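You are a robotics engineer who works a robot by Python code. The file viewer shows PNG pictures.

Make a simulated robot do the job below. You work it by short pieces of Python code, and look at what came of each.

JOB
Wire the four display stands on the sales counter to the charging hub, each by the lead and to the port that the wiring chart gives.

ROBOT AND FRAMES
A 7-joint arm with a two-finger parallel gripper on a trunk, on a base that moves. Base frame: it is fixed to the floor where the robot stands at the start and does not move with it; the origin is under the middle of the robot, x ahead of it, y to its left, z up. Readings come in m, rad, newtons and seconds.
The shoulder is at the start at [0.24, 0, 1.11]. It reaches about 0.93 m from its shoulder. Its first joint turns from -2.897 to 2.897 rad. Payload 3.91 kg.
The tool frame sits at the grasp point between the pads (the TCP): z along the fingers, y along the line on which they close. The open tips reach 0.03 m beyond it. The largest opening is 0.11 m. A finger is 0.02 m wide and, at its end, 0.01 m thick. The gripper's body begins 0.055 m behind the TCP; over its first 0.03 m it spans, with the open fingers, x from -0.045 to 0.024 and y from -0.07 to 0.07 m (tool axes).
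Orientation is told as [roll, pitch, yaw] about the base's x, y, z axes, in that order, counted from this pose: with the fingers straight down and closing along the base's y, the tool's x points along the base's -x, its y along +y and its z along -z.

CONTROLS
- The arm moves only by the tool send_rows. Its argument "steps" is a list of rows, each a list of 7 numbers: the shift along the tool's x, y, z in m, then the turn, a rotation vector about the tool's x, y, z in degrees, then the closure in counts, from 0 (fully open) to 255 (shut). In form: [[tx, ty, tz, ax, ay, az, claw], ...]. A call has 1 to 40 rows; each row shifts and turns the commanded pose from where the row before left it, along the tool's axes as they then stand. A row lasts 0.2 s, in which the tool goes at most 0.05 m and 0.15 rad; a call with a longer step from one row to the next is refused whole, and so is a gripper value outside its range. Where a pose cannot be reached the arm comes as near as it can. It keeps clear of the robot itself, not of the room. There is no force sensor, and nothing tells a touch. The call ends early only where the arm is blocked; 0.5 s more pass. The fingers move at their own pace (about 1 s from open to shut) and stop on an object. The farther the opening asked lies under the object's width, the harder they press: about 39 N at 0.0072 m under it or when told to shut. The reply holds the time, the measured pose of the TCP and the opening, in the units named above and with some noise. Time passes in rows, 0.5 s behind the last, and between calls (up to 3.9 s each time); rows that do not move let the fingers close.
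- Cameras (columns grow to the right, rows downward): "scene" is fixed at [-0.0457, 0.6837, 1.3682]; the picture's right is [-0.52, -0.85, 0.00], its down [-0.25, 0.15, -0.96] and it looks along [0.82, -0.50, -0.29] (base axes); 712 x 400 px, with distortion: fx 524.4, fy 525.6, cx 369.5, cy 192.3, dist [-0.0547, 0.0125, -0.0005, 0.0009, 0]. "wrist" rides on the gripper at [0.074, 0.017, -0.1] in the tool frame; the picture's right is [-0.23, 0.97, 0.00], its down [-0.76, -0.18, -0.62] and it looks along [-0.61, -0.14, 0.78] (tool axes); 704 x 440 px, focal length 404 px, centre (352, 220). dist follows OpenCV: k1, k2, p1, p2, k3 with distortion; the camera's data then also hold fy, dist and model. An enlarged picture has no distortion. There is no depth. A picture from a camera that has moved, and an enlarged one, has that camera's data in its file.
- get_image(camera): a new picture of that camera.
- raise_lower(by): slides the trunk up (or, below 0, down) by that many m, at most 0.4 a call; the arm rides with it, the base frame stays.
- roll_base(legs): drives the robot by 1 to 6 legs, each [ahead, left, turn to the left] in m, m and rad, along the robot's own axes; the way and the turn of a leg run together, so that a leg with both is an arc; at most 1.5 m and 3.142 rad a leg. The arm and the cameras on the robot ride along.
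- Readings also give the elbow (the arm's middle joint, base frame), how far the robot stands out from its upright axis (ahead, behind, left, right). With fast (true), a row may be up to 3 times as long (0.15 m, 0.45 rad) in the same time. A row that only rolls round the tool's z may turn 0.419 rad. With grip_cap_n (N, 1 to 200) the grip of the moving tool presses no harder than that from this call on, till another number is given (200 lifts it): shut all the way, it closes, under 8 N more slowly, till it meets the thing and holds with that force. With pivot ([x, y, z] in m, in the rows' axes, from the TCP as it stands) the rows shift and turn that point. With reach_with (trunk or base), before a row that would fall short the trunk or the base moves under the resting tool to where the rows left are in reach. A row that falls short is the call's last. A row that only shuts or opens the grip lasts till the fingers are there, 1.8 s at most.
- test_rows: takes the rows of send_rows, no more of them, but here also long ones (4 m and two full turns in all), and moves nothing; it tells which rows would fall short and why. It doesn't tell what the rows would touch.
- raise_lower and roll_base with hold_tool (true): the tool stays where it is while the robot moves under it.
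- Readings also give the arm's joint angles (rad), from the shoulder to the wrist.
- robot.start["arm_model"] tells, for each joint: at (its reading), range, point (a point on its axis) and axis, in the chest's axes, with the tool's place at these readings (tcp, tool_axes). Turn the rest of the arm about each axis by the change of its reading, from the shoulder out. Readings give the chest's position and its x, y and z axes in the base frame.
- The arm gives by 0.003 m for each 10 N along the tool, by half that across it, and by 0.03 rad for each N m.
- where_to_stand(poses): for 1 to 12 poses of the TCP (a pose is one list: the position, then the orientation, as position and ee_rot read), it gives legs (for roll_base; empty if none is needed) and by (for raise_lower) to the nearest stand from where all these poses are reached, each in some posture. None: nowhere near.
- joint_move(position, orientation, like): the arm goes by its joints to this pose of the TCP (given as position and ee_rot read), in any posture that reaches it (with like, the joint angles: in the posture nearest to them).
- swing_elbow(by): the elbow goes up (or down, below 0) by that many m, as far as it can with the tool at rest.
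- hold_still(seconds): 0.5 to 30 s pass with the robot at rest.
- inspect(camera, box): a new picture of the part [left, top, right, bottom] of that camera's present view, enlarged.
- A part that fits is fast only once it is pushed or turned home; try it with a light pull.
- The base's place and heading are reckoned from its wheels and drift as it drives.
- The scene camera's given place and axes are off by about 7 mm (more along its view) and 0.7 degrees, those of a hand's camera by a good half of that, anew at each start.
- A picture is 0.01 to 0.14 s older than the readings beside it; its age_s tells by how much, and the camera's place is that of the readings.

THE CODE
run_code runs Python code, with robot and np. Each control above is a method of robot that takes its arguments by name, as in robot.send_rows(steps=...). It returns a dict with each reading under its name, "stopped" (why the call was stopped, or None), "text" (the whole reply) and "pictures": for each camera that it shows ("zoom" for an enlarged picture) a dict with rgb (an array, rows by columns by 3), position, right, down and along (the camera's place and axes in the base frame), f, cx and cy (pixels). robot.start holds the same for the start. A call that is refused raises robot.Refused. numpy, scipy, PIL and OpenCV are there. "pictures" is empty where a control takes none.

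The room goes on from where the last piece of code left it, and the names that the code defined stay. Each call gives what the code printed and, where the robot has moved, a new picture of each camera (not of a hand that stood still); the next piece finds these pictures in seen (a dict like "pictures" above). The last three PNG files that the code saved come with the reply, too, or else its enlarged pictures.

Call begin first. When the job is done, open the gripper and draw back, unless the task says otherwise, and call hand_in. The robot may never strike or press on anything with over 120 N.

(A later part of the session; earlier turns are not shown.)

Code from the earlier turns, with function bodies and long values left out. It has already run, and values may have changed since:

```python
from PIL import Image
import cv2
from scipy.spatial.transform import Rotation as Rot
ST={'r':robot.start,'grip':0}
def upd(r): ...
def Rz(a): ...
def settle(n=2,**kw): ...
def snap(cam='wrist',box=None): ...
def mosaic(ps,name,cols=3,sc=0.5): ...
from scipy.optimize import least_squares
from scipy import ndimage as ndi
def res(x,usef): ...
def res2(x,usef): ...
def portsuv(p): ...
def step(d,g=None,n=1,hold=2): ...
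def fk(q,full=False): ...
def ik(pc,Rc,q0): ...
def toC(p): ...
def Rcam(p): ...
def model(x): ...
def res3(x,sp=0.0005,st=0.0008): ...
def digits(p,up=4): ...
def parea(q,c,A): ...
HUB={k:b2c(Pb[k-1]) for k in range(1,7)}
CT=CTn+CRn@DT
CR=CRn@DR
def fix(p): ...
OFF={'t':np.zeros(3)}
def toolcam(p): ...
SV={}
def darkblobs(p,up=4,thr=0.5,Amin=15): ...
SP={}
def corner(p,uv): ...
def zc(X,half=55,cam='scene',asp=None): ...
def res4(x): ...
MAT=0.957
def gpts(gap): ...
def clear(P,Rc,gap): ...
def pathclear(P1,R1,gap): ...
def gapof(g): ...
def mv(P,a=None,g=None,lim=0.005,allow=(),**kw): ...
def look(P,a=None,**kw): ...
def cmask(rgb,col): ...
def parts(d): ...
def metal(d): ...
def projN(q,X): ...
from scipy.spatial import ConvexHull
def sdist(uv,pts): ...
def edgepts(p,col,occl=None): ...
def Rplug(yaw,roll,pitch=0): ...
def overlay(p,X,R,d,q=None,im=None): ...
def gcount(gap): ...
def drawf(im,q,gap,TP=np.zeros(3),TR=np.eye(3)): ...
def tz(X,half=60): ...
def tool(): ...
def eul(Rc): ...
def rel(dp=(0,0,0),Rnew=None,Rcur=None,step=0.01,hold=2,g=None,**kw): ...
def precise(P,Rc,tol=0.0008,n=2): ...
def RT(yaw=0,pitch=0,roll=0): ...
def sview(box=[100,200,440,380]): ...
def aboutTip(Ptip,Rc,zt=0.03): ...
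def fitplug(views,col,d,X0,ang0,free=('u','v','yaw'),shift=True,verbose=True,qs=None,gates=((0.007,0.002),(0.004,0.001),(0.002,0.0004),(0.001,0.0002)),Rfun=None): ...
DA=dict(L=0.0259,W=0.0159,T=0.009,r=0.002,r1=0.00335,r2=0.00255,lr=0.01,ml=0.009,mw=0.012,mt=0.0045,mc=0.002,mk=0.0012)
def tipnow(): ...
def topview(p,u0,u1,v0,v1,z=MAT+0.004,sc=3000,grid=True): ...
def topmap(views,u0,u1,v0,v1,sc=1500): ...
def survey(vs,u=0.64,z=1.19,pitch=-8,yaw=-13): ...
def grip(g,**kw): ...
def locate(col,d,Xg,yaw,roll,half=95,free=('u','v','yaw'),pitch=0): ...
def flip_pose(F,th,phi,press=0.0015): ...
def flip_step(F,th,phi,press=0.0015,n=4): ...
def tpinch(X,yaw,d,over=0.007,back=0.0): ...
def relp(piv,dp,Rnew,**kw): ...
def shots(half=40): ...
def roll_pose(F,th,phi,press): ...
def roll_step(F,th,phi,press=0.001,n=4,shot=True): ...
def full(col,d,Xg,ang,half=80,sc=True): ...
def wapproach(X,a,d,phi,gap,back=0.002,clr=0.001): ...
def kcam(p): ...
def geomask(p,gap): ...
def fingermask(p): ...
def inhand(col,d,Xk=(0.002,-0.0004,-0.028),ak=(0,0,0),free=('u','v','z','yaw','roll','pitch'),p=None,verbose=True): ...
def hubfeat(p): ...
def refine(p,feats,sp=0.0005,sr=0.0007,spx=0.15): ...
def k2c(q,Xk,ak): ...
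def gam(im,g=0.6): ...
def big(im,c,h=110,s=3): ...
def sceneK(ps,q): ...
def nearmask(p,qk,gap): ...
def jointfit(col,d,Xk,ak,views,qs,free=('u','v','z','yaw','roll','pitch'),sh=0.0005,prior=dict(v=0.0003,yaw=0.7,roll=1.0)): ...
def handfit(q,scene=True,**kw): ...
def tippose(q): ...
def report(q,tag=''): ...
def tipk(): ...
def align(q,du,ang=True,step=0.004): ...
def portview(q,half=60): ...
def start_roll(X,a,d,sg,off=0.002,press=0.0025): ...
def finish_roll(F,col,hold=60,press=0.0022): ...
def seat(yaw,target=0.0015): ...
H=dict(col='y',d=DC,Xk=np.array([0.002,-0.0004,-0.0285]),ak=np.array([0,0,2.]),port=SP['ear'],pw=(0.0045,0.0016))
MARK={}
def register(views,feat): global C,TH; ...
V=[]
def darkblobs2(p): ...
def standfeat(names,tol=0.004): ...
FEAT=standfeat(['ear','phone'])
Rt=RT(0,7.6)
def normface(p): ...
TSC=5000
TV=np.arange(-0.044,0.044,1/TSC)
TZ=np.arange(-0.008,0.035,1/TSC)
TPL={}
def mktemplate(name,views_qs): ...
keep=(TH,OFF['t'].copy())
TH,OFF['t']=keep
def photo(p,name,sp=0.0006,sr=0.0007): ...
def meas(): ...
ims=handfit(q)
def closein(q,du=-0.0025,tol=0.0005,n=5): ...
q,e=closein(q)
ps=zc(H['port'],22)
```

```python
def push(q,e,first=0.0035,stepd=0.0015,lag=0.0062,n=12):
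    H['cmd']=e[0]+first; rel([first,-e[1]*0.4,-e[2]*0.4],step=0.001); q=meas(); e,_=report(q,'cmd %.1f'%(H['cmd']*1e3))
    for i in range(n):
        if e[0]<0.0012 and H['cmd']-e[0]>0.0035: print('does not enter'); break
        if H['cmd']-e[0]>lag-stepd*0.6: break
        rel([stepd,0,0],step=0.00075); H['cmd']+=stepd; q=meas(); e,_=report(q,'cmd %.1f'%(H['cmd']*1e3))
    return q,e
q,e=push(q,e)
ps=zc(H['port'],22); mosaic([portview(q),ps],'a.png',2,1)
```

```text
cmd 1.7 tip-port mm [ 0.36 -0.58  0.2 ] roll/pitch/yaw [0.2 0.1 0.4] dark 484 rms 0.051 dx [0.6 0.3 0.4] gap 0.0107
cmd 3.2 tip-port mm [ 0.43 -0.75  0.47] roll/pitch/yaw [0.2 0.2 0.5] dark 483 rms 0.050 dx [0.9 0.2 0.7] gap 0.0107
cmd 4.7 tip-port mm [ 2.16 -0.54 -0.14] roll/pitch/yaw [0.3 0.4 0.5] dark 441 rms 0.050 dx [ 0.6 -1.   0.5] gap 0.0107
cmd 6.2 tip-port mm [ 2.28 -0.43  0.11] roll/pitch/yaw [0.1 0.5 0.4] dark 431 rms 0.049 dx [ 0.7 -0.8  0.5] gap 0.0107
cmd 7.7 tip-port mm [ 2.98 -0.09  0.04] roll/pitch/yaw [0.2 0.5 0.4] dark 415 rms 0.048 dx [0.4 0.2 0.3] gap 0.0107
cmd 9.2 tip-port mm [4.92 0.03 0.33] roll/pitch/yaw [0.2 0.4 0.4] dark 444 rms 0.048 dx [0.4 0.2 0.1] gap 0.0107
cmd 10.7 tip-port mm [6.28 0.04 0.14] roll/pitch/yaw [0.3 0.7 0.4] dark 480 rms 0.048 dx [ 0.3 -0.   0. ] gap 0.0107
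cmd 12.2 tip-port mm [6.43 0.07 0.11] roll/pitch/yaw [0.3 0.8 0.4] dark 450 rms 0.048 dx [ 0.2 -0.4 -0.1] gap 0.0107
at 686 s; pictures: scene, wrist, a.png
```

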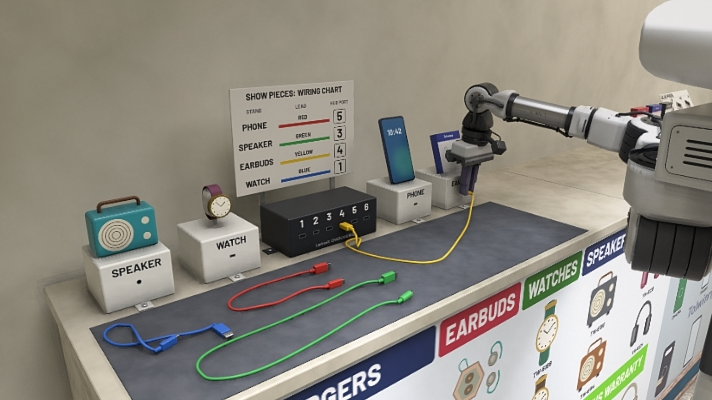

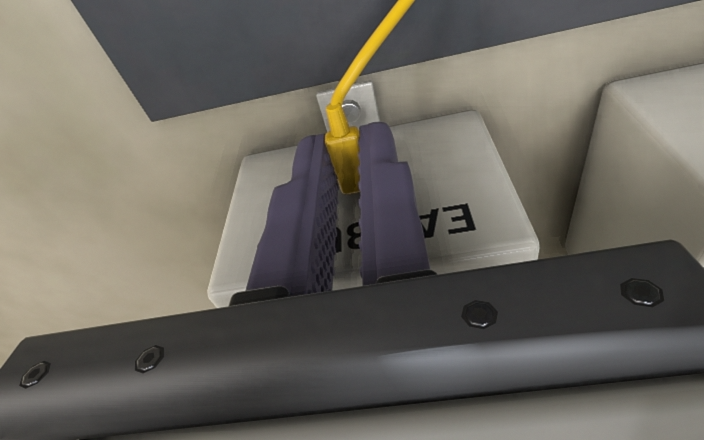

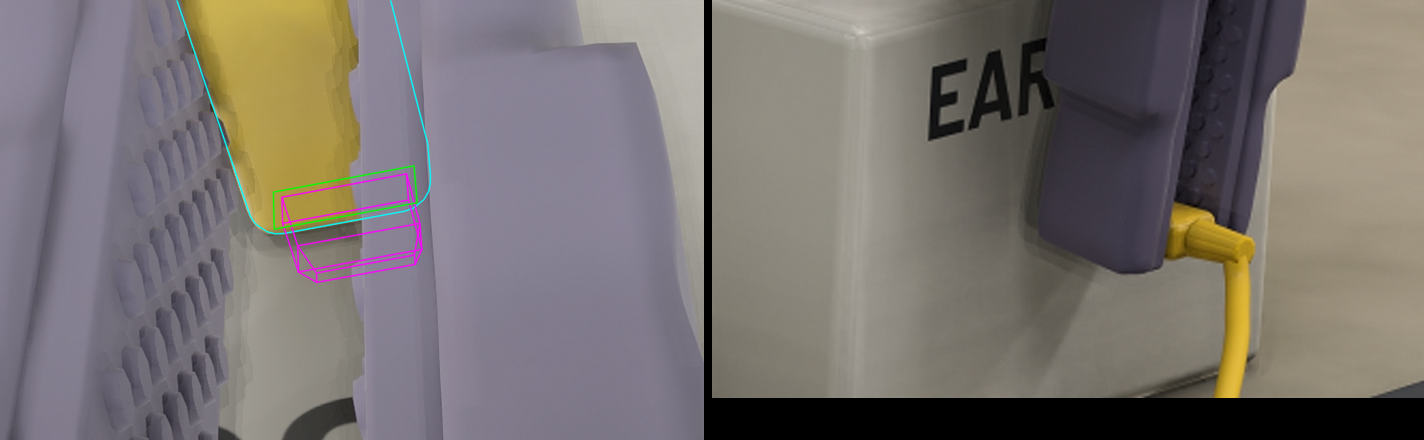

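```python
def finish(q,e,opengap,extra=0.001):
    if extra: rel([extra,0,0],step=0.00075); H['cmd']+=extra; q=meas(); e,_=report(q,'cmd %.1f'%(H['cmd']*1e3))
    d=H['cmd']-e[0]; rel([-d,0,0],step=0.001); q=meas(); report(q,'eased')
    rel([-0.0012,0,0],step=0.001); q=meas(); report(q,'pull')
    rel([0.001,0,0],step=0.001); grip(gcount(opengap)); rel([-0.003,0,0.03],step=0.005); rel([-0.02,0,0.012]); grip(gcount(0.07))
    return check(H['col'],H['d'],H['port'],H.get('stand'))
def check(col,d,port,stand=None):
    H['held']=False; H['stand']=stand; q=meas(); Xs=port+[-d['L']/2,0,0]
    p=zc(Xs,80,'wrist'); qq=dict(q); qq.update(f=p['f'],cx=p['cx']-.5,cy=p['cy']-.5)
    X,a,_=fitplug([p],col,d,Xs,[0,0,0],free=('u','v'),qs=[qq]); print('body front to face mm %.2f'%((port[0]-X[0]-d['L']/2)*1e3),q['nf'])
    return [overlay(p,X,Rplug(*a),d,q=qq),zc(Xs,30)]
mosaic(finish(q,e,0.019),'a.png',2,1)
```

```text
cmd 13.2 tip-port mm [6.42 0.09 0.03] roll/pitch/yaw [0.3 1.  0.3] dark 450 rms 0.048 dx [0.3 0.2 0.2] gap 0.0107
eased tip-port mm [5.93 0.   0.6 ] roll/pitch/yaw [ 0.1 -0.3  0.4] dark 457 rms 0.051 dx [ 0.3 -0.4 -0.4] gap 0.0107
pull tip-port mm [ 6.55  0.13 -0.04] roll/pitch/yaw [ 0.2 -0.6  0.4] dark 449 rms 0.048 dx [ 0.2 -0.6  0.1] gap 0.0107
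gap [0.0189, 0.0189]
gap [0.07, 0.07]
y X [ 0.8368 -0.2912  0.9944] yaw/roll/pitch [0. 0. 0.] {} rms mm 0.059 [329] []
body front to face mm 0.05 dark 1482 rms 0.046 dx [ 0.2 -0.3 -0.2]
at 697 s; pictures: scene, wrist, a.png
```

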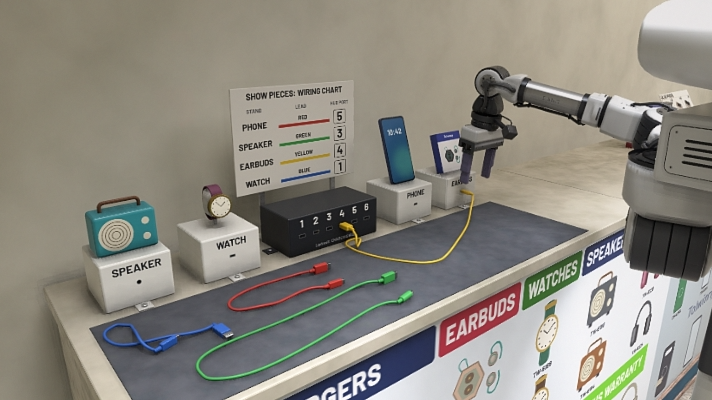

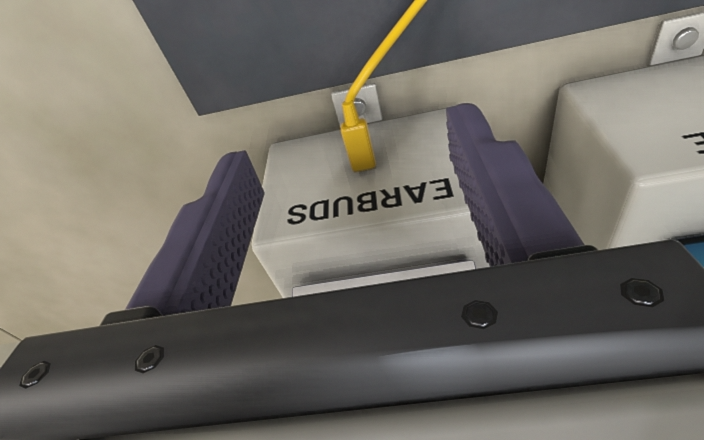

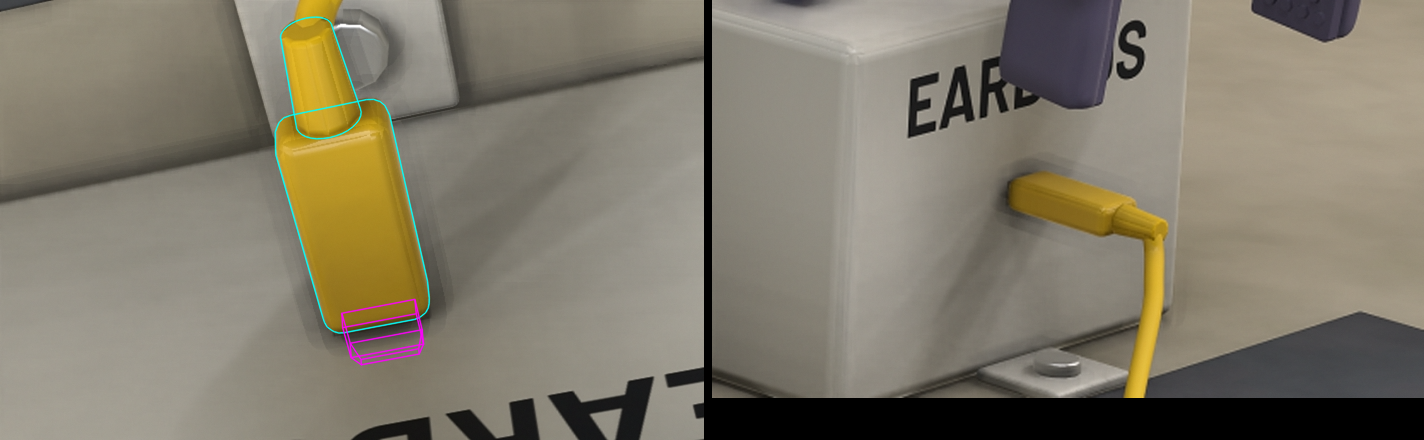

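```python
mv([0.74,-0.2,1.12],(-5,5,0),g=0)
r=upd(robot.roll_base(legs=[[0,0.16,0]])); print(r['robot x, y, heading'],r['stopped'])
V=[look(P,a_) for P,a_ in(([0.76,0.06,1.06],(0,20,0)),([0.78,0.12,1.05],(0,20,0)),([0.76,0.14,1.06],(-20,25,0)),([0.77,0.08,1.06],(10,15,0)))]
register(V,hubfeat); register(V,hubfeat)
mv([0.66,0.1,1.19],(-13,-8,0))
VS=survey([-0.12,0.08,0.26,0.44])
Image.fromarray(topmap(VS,0.5,0.88,-0.33,0.62)).save('a.png')
```

```text
[0.0296, 0.1187, 0.158] None
feats [7, 9, 10, 10] shift mm [-0.3 -2.3 -0.2] yaw deg 0.11 sd [0.0003 0.0003 0.0003 0.0008]
feats [7, 9, 10, 10] shift mm [-0.  -0.  -0.1] yaw deg 0.0 sd [0.0003 0.0003 0.0003 0.0008]
at 720 s; pictures: scene, wrist, a.png
```

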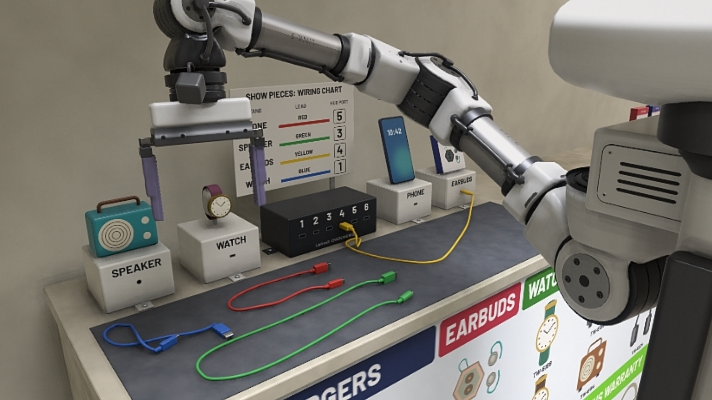

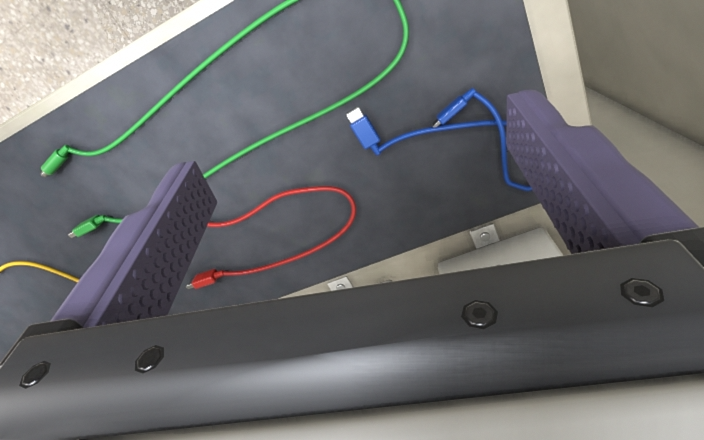

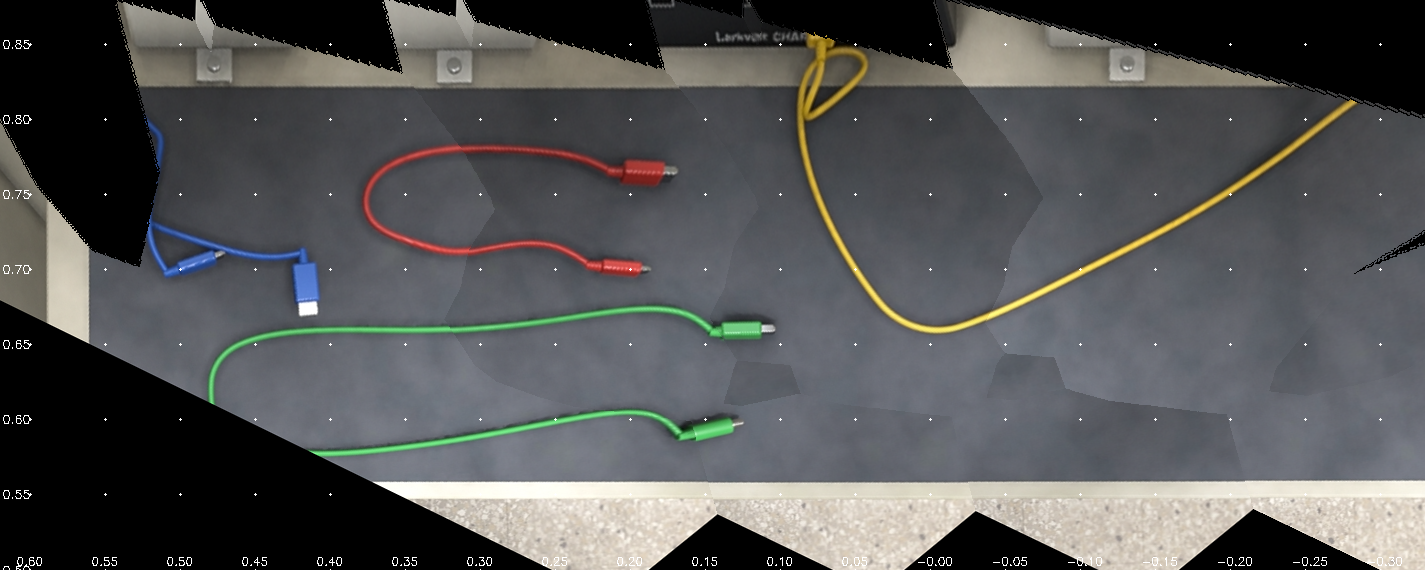

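```python
mv([0.74,0.25,1.10],(-60,0,0),g=gcount(0.04))
look([0.764,0.191,1.025],(-90,0,0))
X,a,im=locate('r',DA,[0.764,0.191,MAT+0.008],-90,90)
F,ims=start_roll(X,a,DA,-1,press=0.0027)
mosaic([im]+ims,'a.png',2,0.8)
```

```text
r X [0.7625 0.1943 0.965 ] yaw/roll/pitch [-93.6  90.    0. ] {} rms mm 0.072 [354] []
gap [0.0, 0.0]
tool [0.7676 0.1933 1.0112] [-13.     0.43 -93.36] err mm [-0.4  1.7  0.4]
th 0 tool err mm [-0.8  0.4  2.3] None
th 20 tool err mm [-1.9  0.2  1.4] None
th 35 tool err mm [ 0.7 -0.2  2.1] None
at 733 s; pictures: scene, wrist, a.png
```

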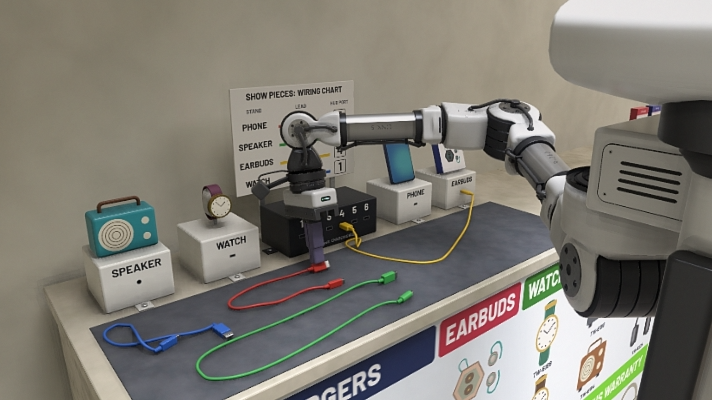

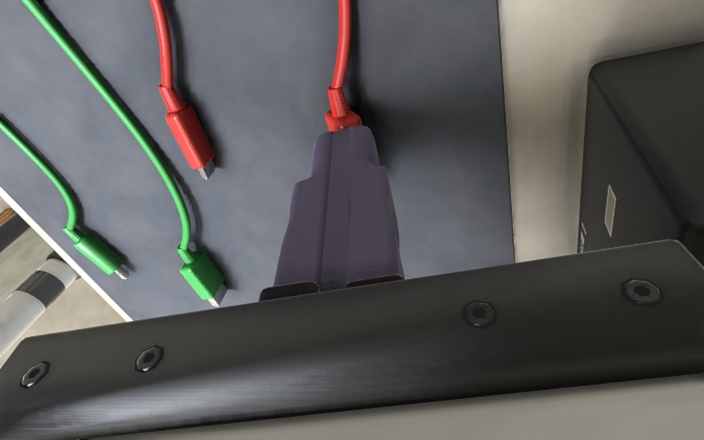

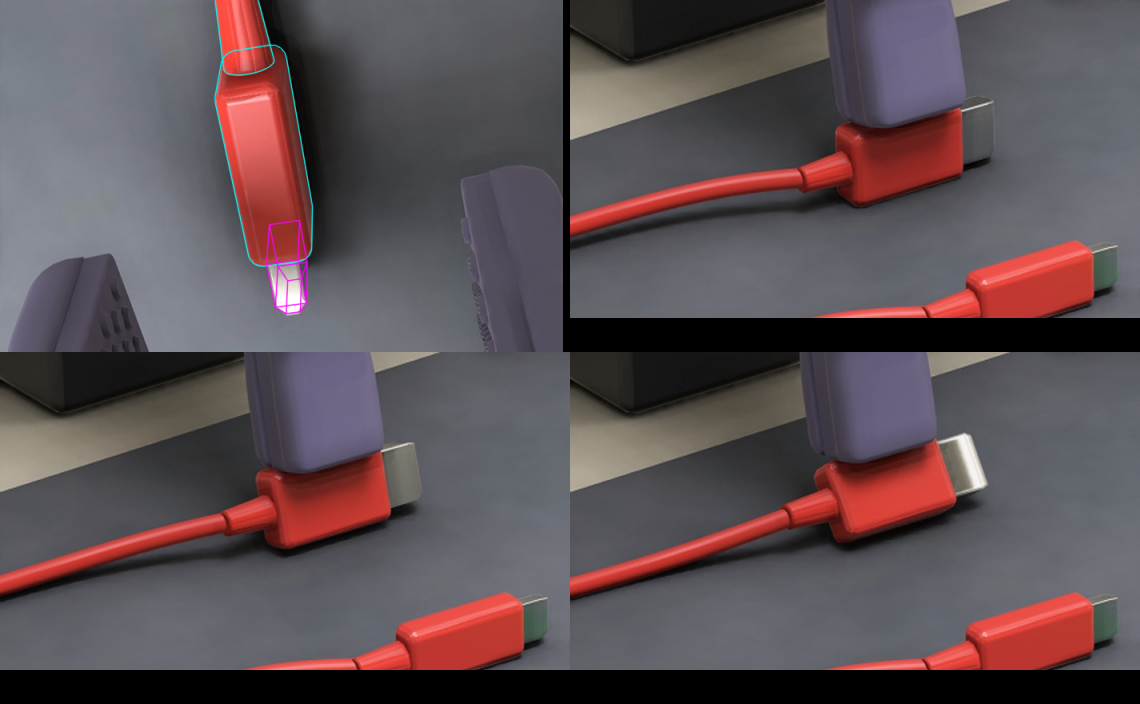

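```python
X,a,ims=finish_roll(F,'r',press=0.0024); mosaic(ims,'a.png',2,0.8)
```

```text
th 55 tool err mm [-1.2  1.2 -0.4] None
th 72 tool err mm [-0.7  1.3 -0.7] None
th 90 tool err mm [-2.1  0.3  2.3] None
gap [0.04, 0.04]
r X [0.7623 0.1994 0.9708] yaw/roll/pitch [-94.3  74.4  -1.3] {} rms mm 0.323 [404, 262] [-3.8 -5.1]
at 801 s; pictures: scene, wrist, a.png
```

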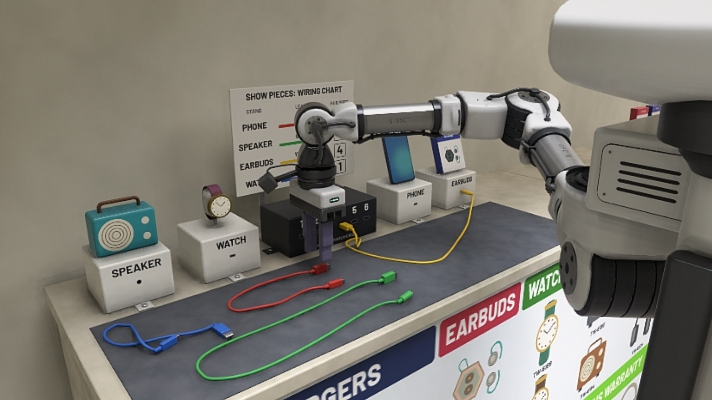

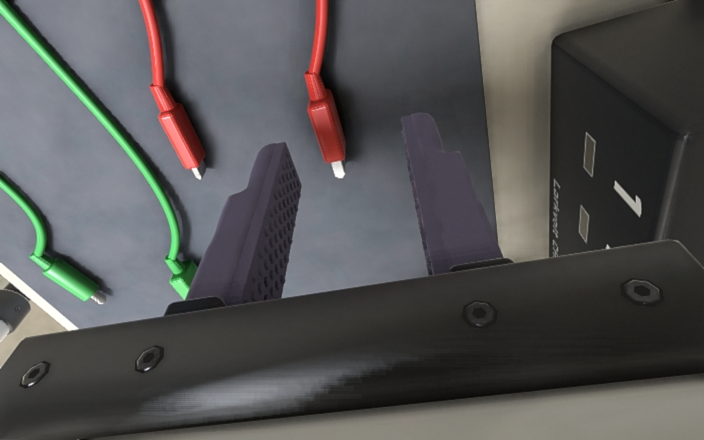

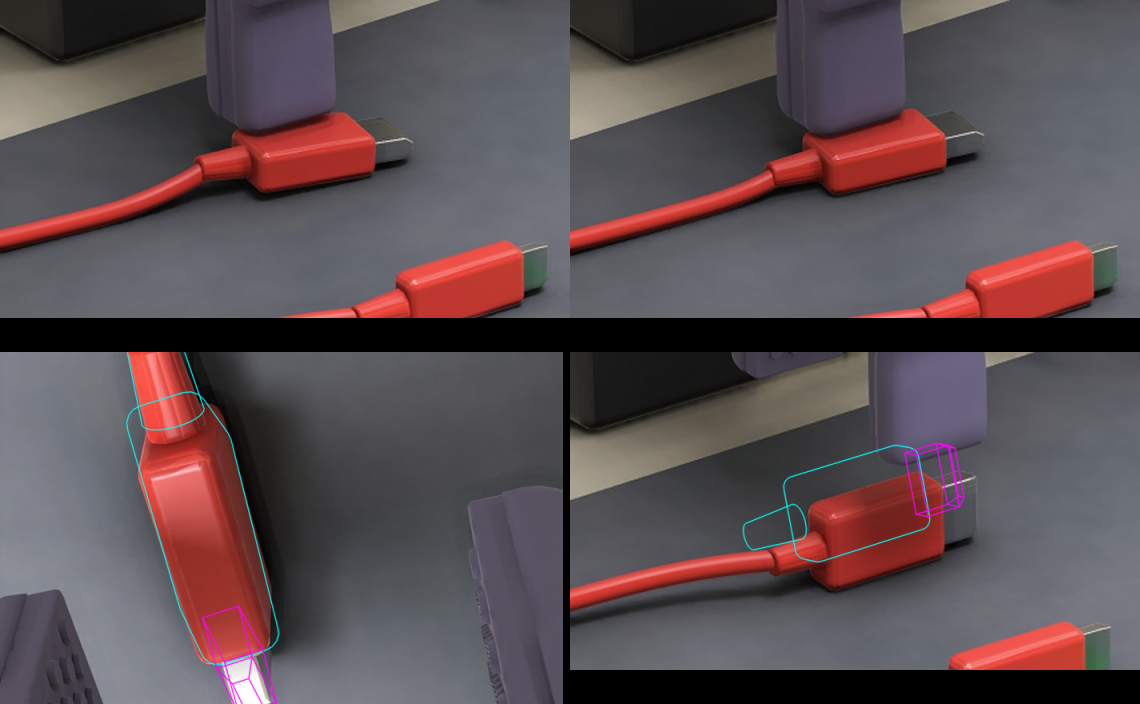

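```python
grip(gcount(0.03)); tool()
X,a,im=locate('r',DA,[0.762,0.194,MAT+0.008],-94,90)
tpinch(X,a[0],DA,over=0.009)
rel([0,0,0.006],step=0.003)
ims=[]
def endat(pe,yaw,zt):
    Rt=RT(yaw); return np.r_[pe[0],pe[1],zt]-Rt@[0.023,0,0.03],Rt
for pe,yw in(((0.79,0.19),-125),((0.815,0.165),-160),((0.835,0.155),-180),((0.845,0.155),-185)):
    P,Rt=endat(pe,yw,MAT+0.013); mv(P,Rt,step=0.006,astep=0.07,lim=0.004); settle(); ims.append(sview([220,205,380,300]))
t=tool(); print(t[0]+t[1]@[0.023,0,0.03])
mosaic(ims,'a.png',2,0.9)
```

```text
gap [0.0299, 0.0299]
r X [0.7615 0.1961 0.965 ] yaw/roll/pitch [-92.7  90.    0. ] {} rms mm 0.115 [350] []
tool [0.7616 0.1959 1.0099] [  0.29   0.02 -92.94] err mm [-0.1  0.2 -1. ]
tool [0.7615 0.1961 0.9933] [ -0.08  -0.41 -92.5 ] err mm [ 0.  -0.   0.6]
gap [0.0079, 0.0079]
[0.8429 0.1538 0.9698]
at 818 s; pictures: scene, wrist, a.png
```

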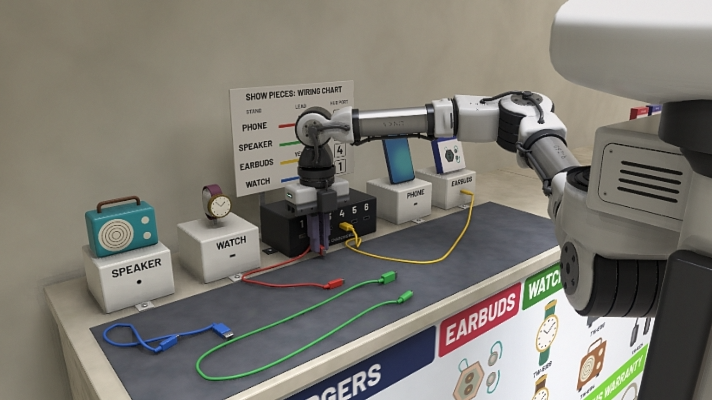

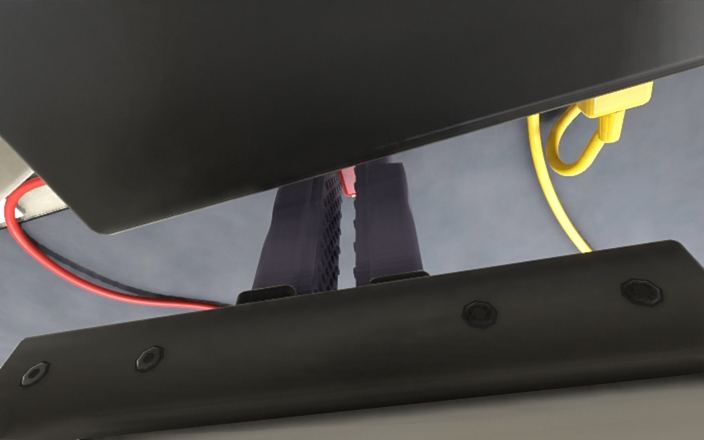

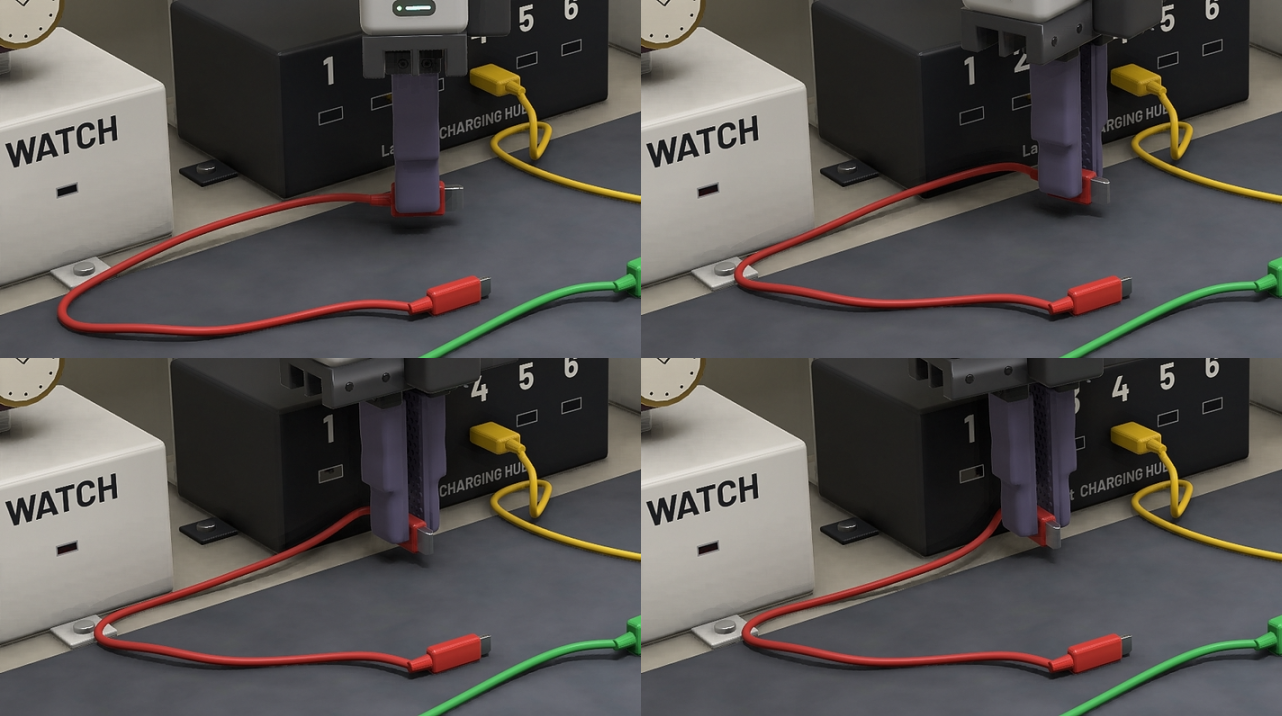

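```python
rel([0.002,0,0],step=0.001); upd(robot.hold_still(seconds=20)); s1=sview([280,220,350,270])
P,Rt=endat((0.80,0.165),-170,MAT+0.013); mv(P,Rt,step=0.006,astep=0.07,lim=0.004)
P,Rt=endat((0.785,0.175),-150,MAT+0.011); mv(P,Rt,step=0.006,astep=0.07); settle(); tool()
mosaic([s1,tz([0.025,0,0.035],130)],'a.png',2,0.9)
```

```text
Traceback (most recent call last):
  File "code95", line 5, in <module>
    mosaic([s1,tz([0.025,0,0.035],130)],'a.png',2,0.9)
               ~~^^^^^^^^^^^^^^^^^^^^^
  File "code28", line 11, in tz
    q=toolcam(ST['w']); u,v=proj(q,X); return snap('wrist',[u-half,v-half*440/704,u+half,v+half*440/704])
                                              ~~~~^^^^^^^^^^^^^^^^^^^^^^^^^^^^^^^^^^^^^^^^^^^^^^^^^^^^^^^
  File "code11", line 5, in snap
    r=robot.get_image(camera=cam) if box is None else robot.inspect(camera=cam,box=[float(x) for x in box])
                                                      ~~~~~~~~~~~~~^^^^^^^^^^^^^^^^^^^^^^^^^^^^^^^^^^^^^^^^
Refused: -0.8994083906296169 is not a number from 0 to 440
at 844 s; pictures: scene, wrist, 1289_zoom.png
```

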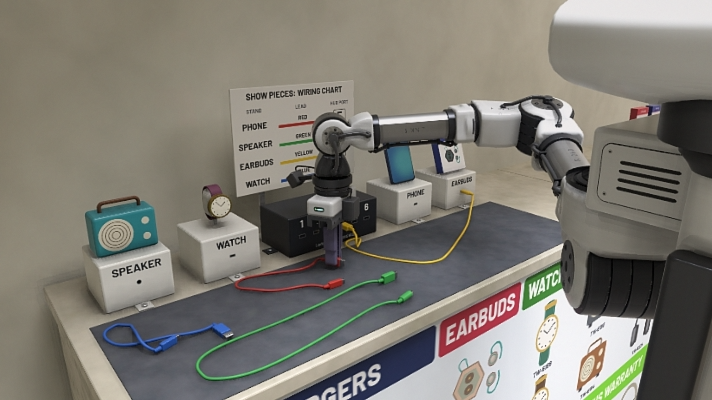

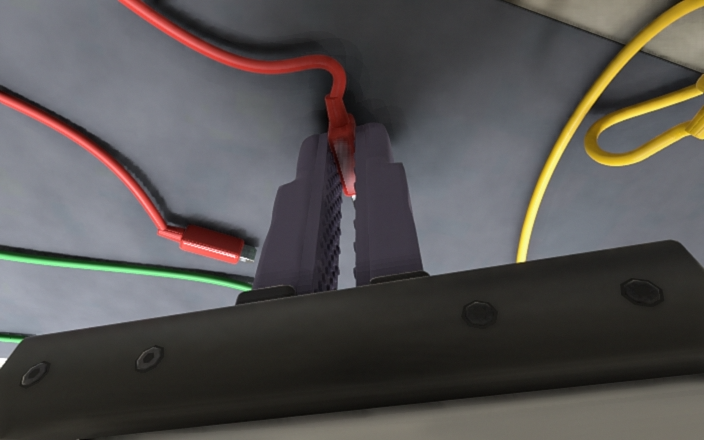

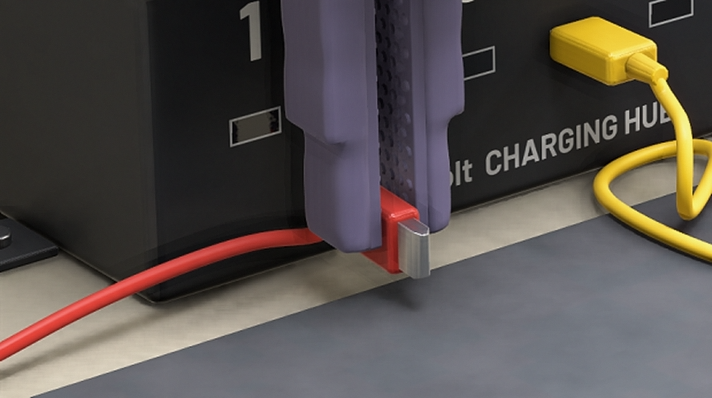

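```python
_snap=snap
def snap(cam='wrist',box=None):
    if box is not None:
        Wd,Ht=(704,440) if cam=='wrist' else (712,400); b=list(map(float,box))
        for i,M in((0,Wd),(1,Ht)):
            if b[i]<0: b[i+2]-=b[i]; b[i]=0
            if b[i+2]>M: b[i]-=b[i+2]-M; b[i+2]=M
        box=[max(0,x) for x in b]
    return _snap(cam,box)
t=tipnow(); rel([0,0,MAT+0.007-t[2]],step=0.002); Xg=np.r_[t[:2],MAT+0.008]; grip(gcount(0.03)); rel([0,0,0.028],step=0.007); tool()
X,a,im=locate('r',DA,Xg,-150,90)
mosaic([im,sview([250,230,380,300])],'a.png',2,0.9)
```

```text
gap [0.0299, 0.0299]
r X [0.7669 0.1637 0.965 ] yaw/roll/pitch [-176.9   90.     0. ] {} rms mm 0.122 [344] []
at 848 s; pictures: scene, wrist, a.png
```

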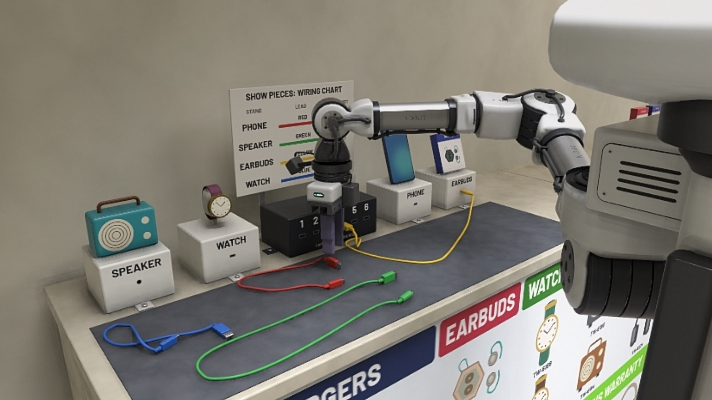

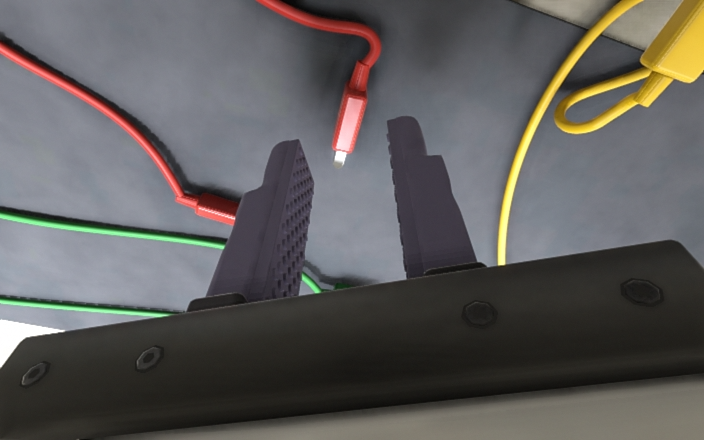

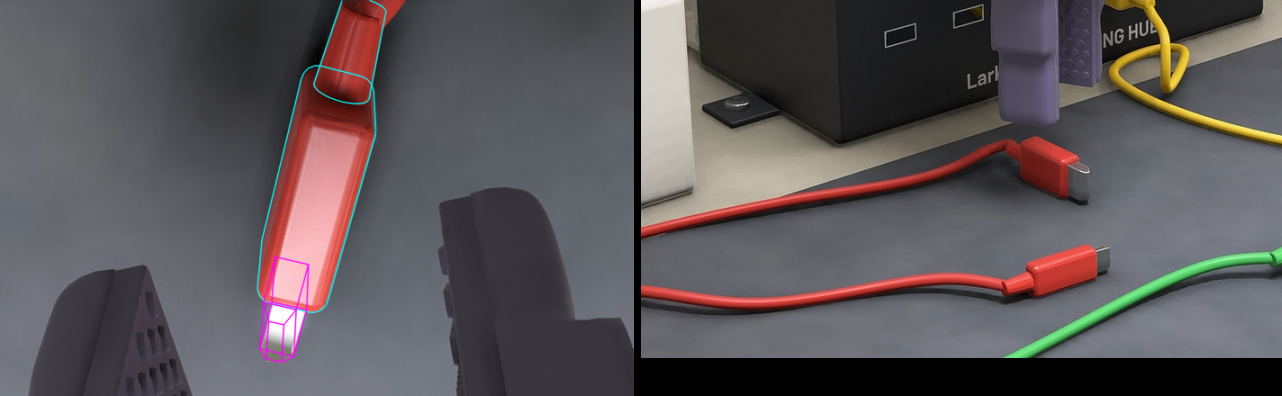

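```python
F,ims=start_roll(X,a,DA,1,press=0.0027)
mosaic(ims,'a.png',3,0.6)
```

```text
gap [0.0004, 0.0004]
tool [0.7684 0.1687 1.0123] [  12.92   -0.29 -177.  ] err mm [-0.8 -0.3 -0.7]
th 0 tool err mm [-0.3  2.1  2.2] None
th 20 tool err mm [ 0.2 -0.   2. ] None
th 35 tool err mm [0.6 0.6 2.3] None
at 857 s; pictures: scene, wrist, a.png
```

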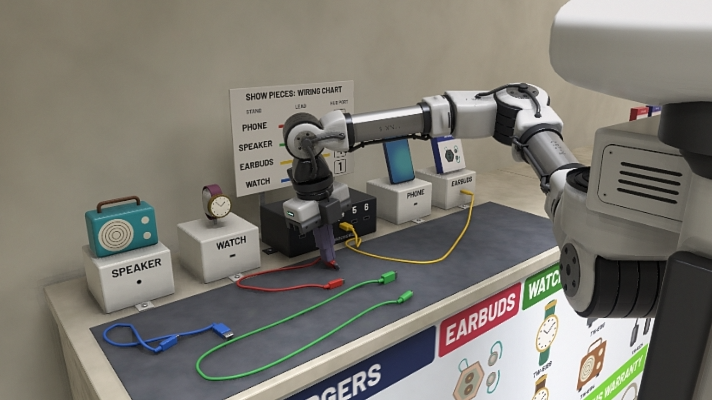

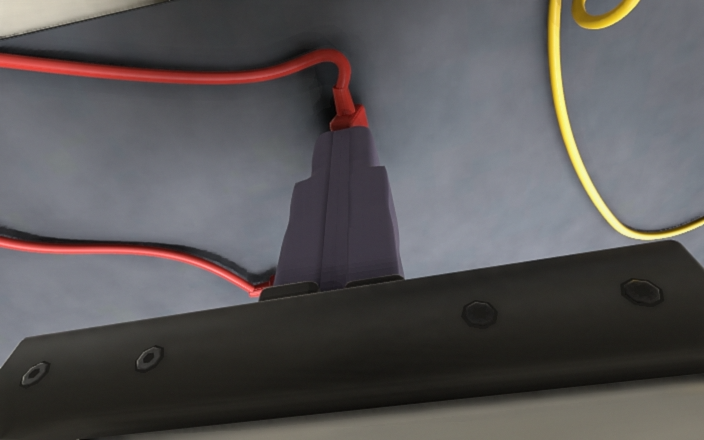

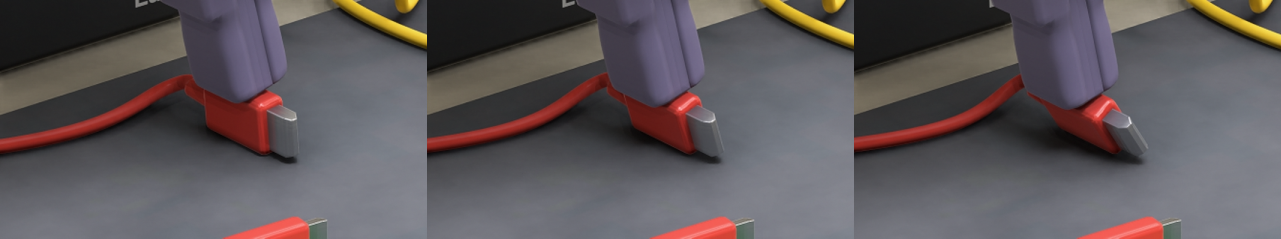

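```python
X,a,ims=finish_roll(F,'r',press=0.0024); mosaic(ims,'a.png',2,0.8)
```

```text
th 55 tool err mm [1.1 0.6 2.4] None
th 72 tool err mm [1.5 0.4 0.3] None
th 90 tool err mm [ 1.3 -1.   2.1] None
gap [0.04, 0.04]
r X [0.7666 0.1734 0.9626] yaw/roll/pitch [-178.9  -10.4    4.9] {} rms mm 0.091 [441, 167] [-0.1  1.3]
at 925 s; pictures: scene, wrist, a.png
```

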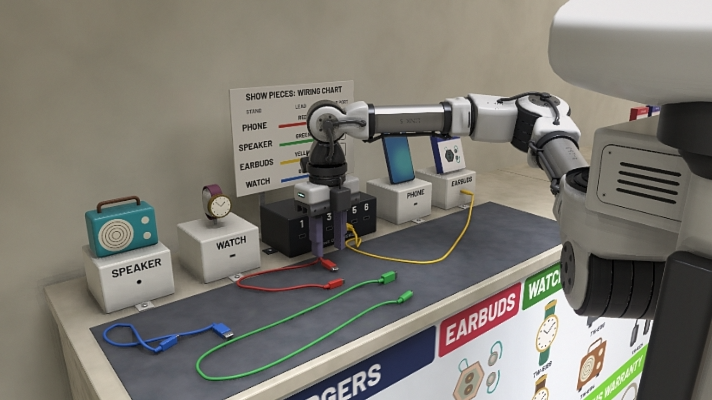

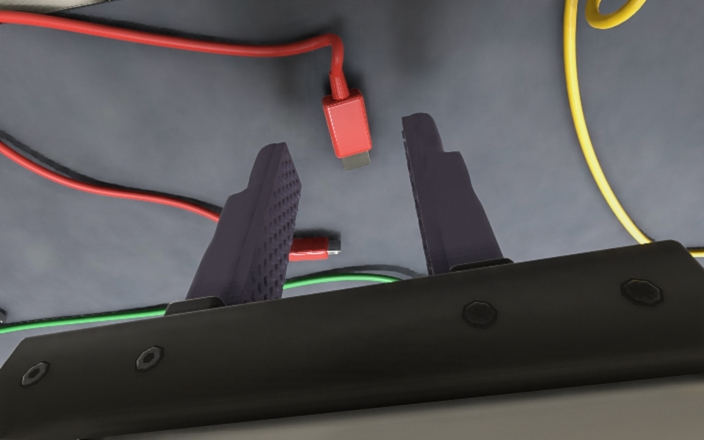

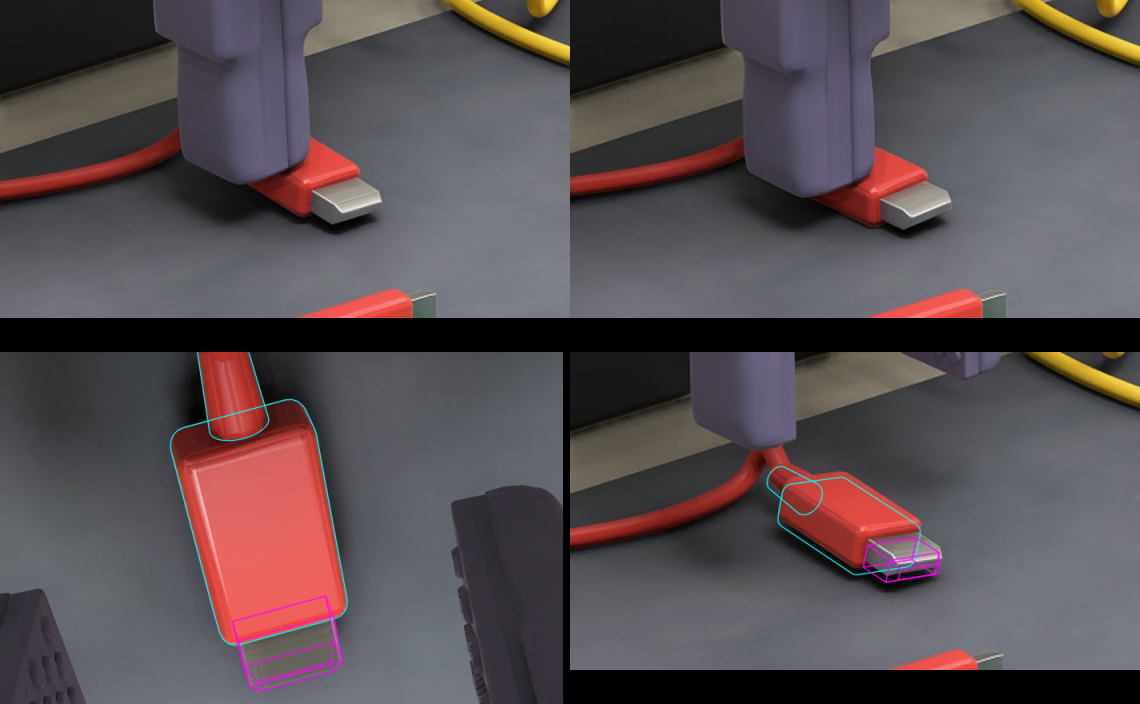

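```python
P,Rt=wapproach(X,a,DA,-6,0.023,back=0.002,clr=0.0015)
grip(255,grip_cap_n=4); ims=[tz([0,0,0.03],70)]
s1=seat(a[0])
H=dict(col='r',d=DA,Xk=np.array([0.002,-0.0004,-0.028]),ak=np.array([0,0,3.]),port=HUB[5],pw=(0.0065,0.0028))
tool(); q=fix(ST['w']); ims+=handfit(q,sh=0.0015)
for tip,yw in(([0.755,0.14,1.02],-140),([0.745,0.08,1.03],-90),([0.75,0.04,1.03],-45)):
    Rt=RT(yw); mv(aboutTip(tip,Rt),Rt,step=0.012,astep=0.1)
ims.append(sview([230,190,490,330]))
mosaic(ims,'a.png',2,0.8)
```

```text
tip below centre mm 2.1
gap [0.028, 0.023, 0.023]
tool [0.7681 0.1687 1.005 ] [  -6.01    0.02 -178.99] err mm [0.6 0.2 0.3]
tool [0.7681 0.1703 0.9914] [  -6.05    0.   -178.93] err mm [ 0.6  0.2 -1.1]
gap [0.0156, 0.0157]
gap [0.0157, 0.0157]
tip height 0.0045803921961057315 0.0032768206528153154 0.0020183900553754075 gap 0.0157
gap [0.0147, 0.0147]
inhand [  2.1  -0.4 -28.1] [0.1 0.3 1.1] shift [-0.   1.3] n [154, 79] tip [ 24.   -0.4 -28.6] sd tipz 0.26
at 947 s; pictures: scene, wrist, a.png
```

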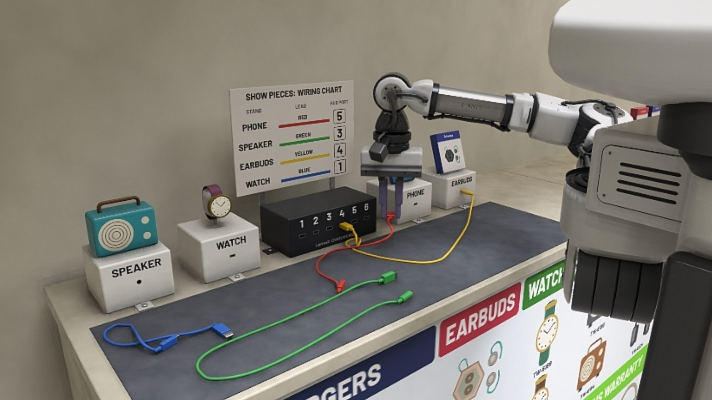

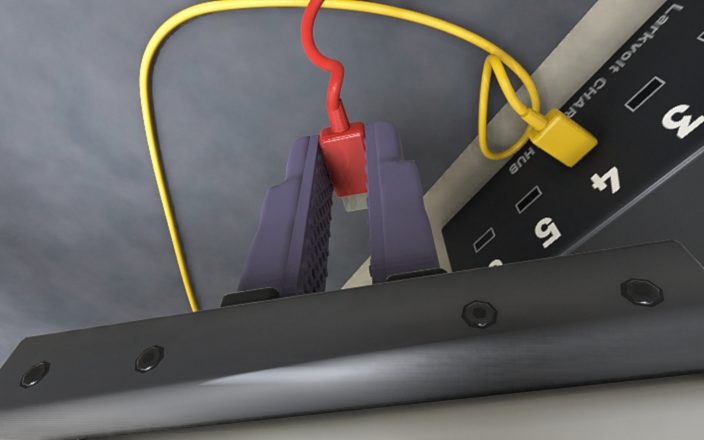

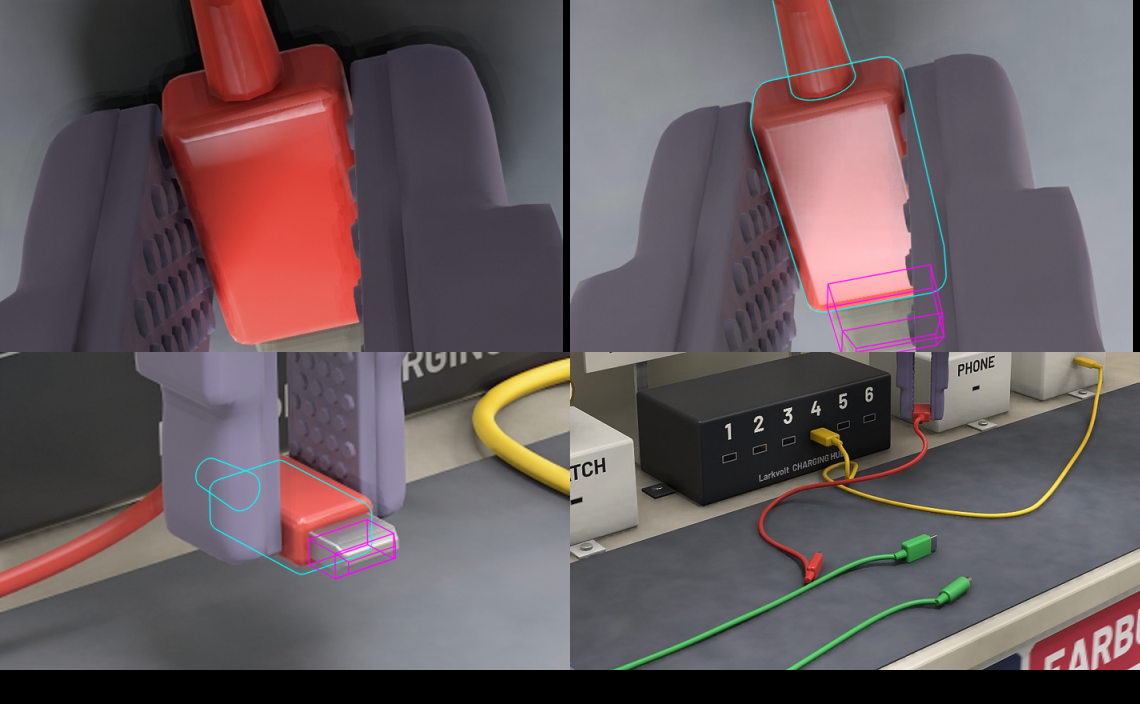

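```python
Rt=RT(0); mv(aboutTip([0.775,0.044,1.01],Rt),Rt,step=0.01,astep=0.1); mv(aboutTip([0.795,0.046,0.996],Rt),Rt,step=0.006); settle()
q=meas(); report(q); align(q,-0.014); q=meas(); report(q)
ims=handfit(q); report(q); mosaic(ims,'a.png',2,1)
```

```text
tip-port mm [-31.95  -1.21   4.17] roll/pitch/yaw [ 0.1  1.1 -0. ] ['p2', 'p3'] gap 0.0147
 tip-port mm [-12.11  -0.52   0.46] roll/pitch/yaw [0.1 0.5 0.1] ['p2', 'p3'] gap 0.0147
inhand [  2.   -0.6 -28.2] [-0.5 -0.3  1. ] shift [-0.5  0.3] n [158, 86] tip [ 23.9  -0.8 -28.6] sd tipz 0.23
 tip-port mm [-12.19  -0.9    0.4 ] roll/pitch/yaw [-0.4  0.3 -0.5] ['p2', 'p3'] gap 0.0147
at 953 s; pictures: scene, wrist, a.png
```

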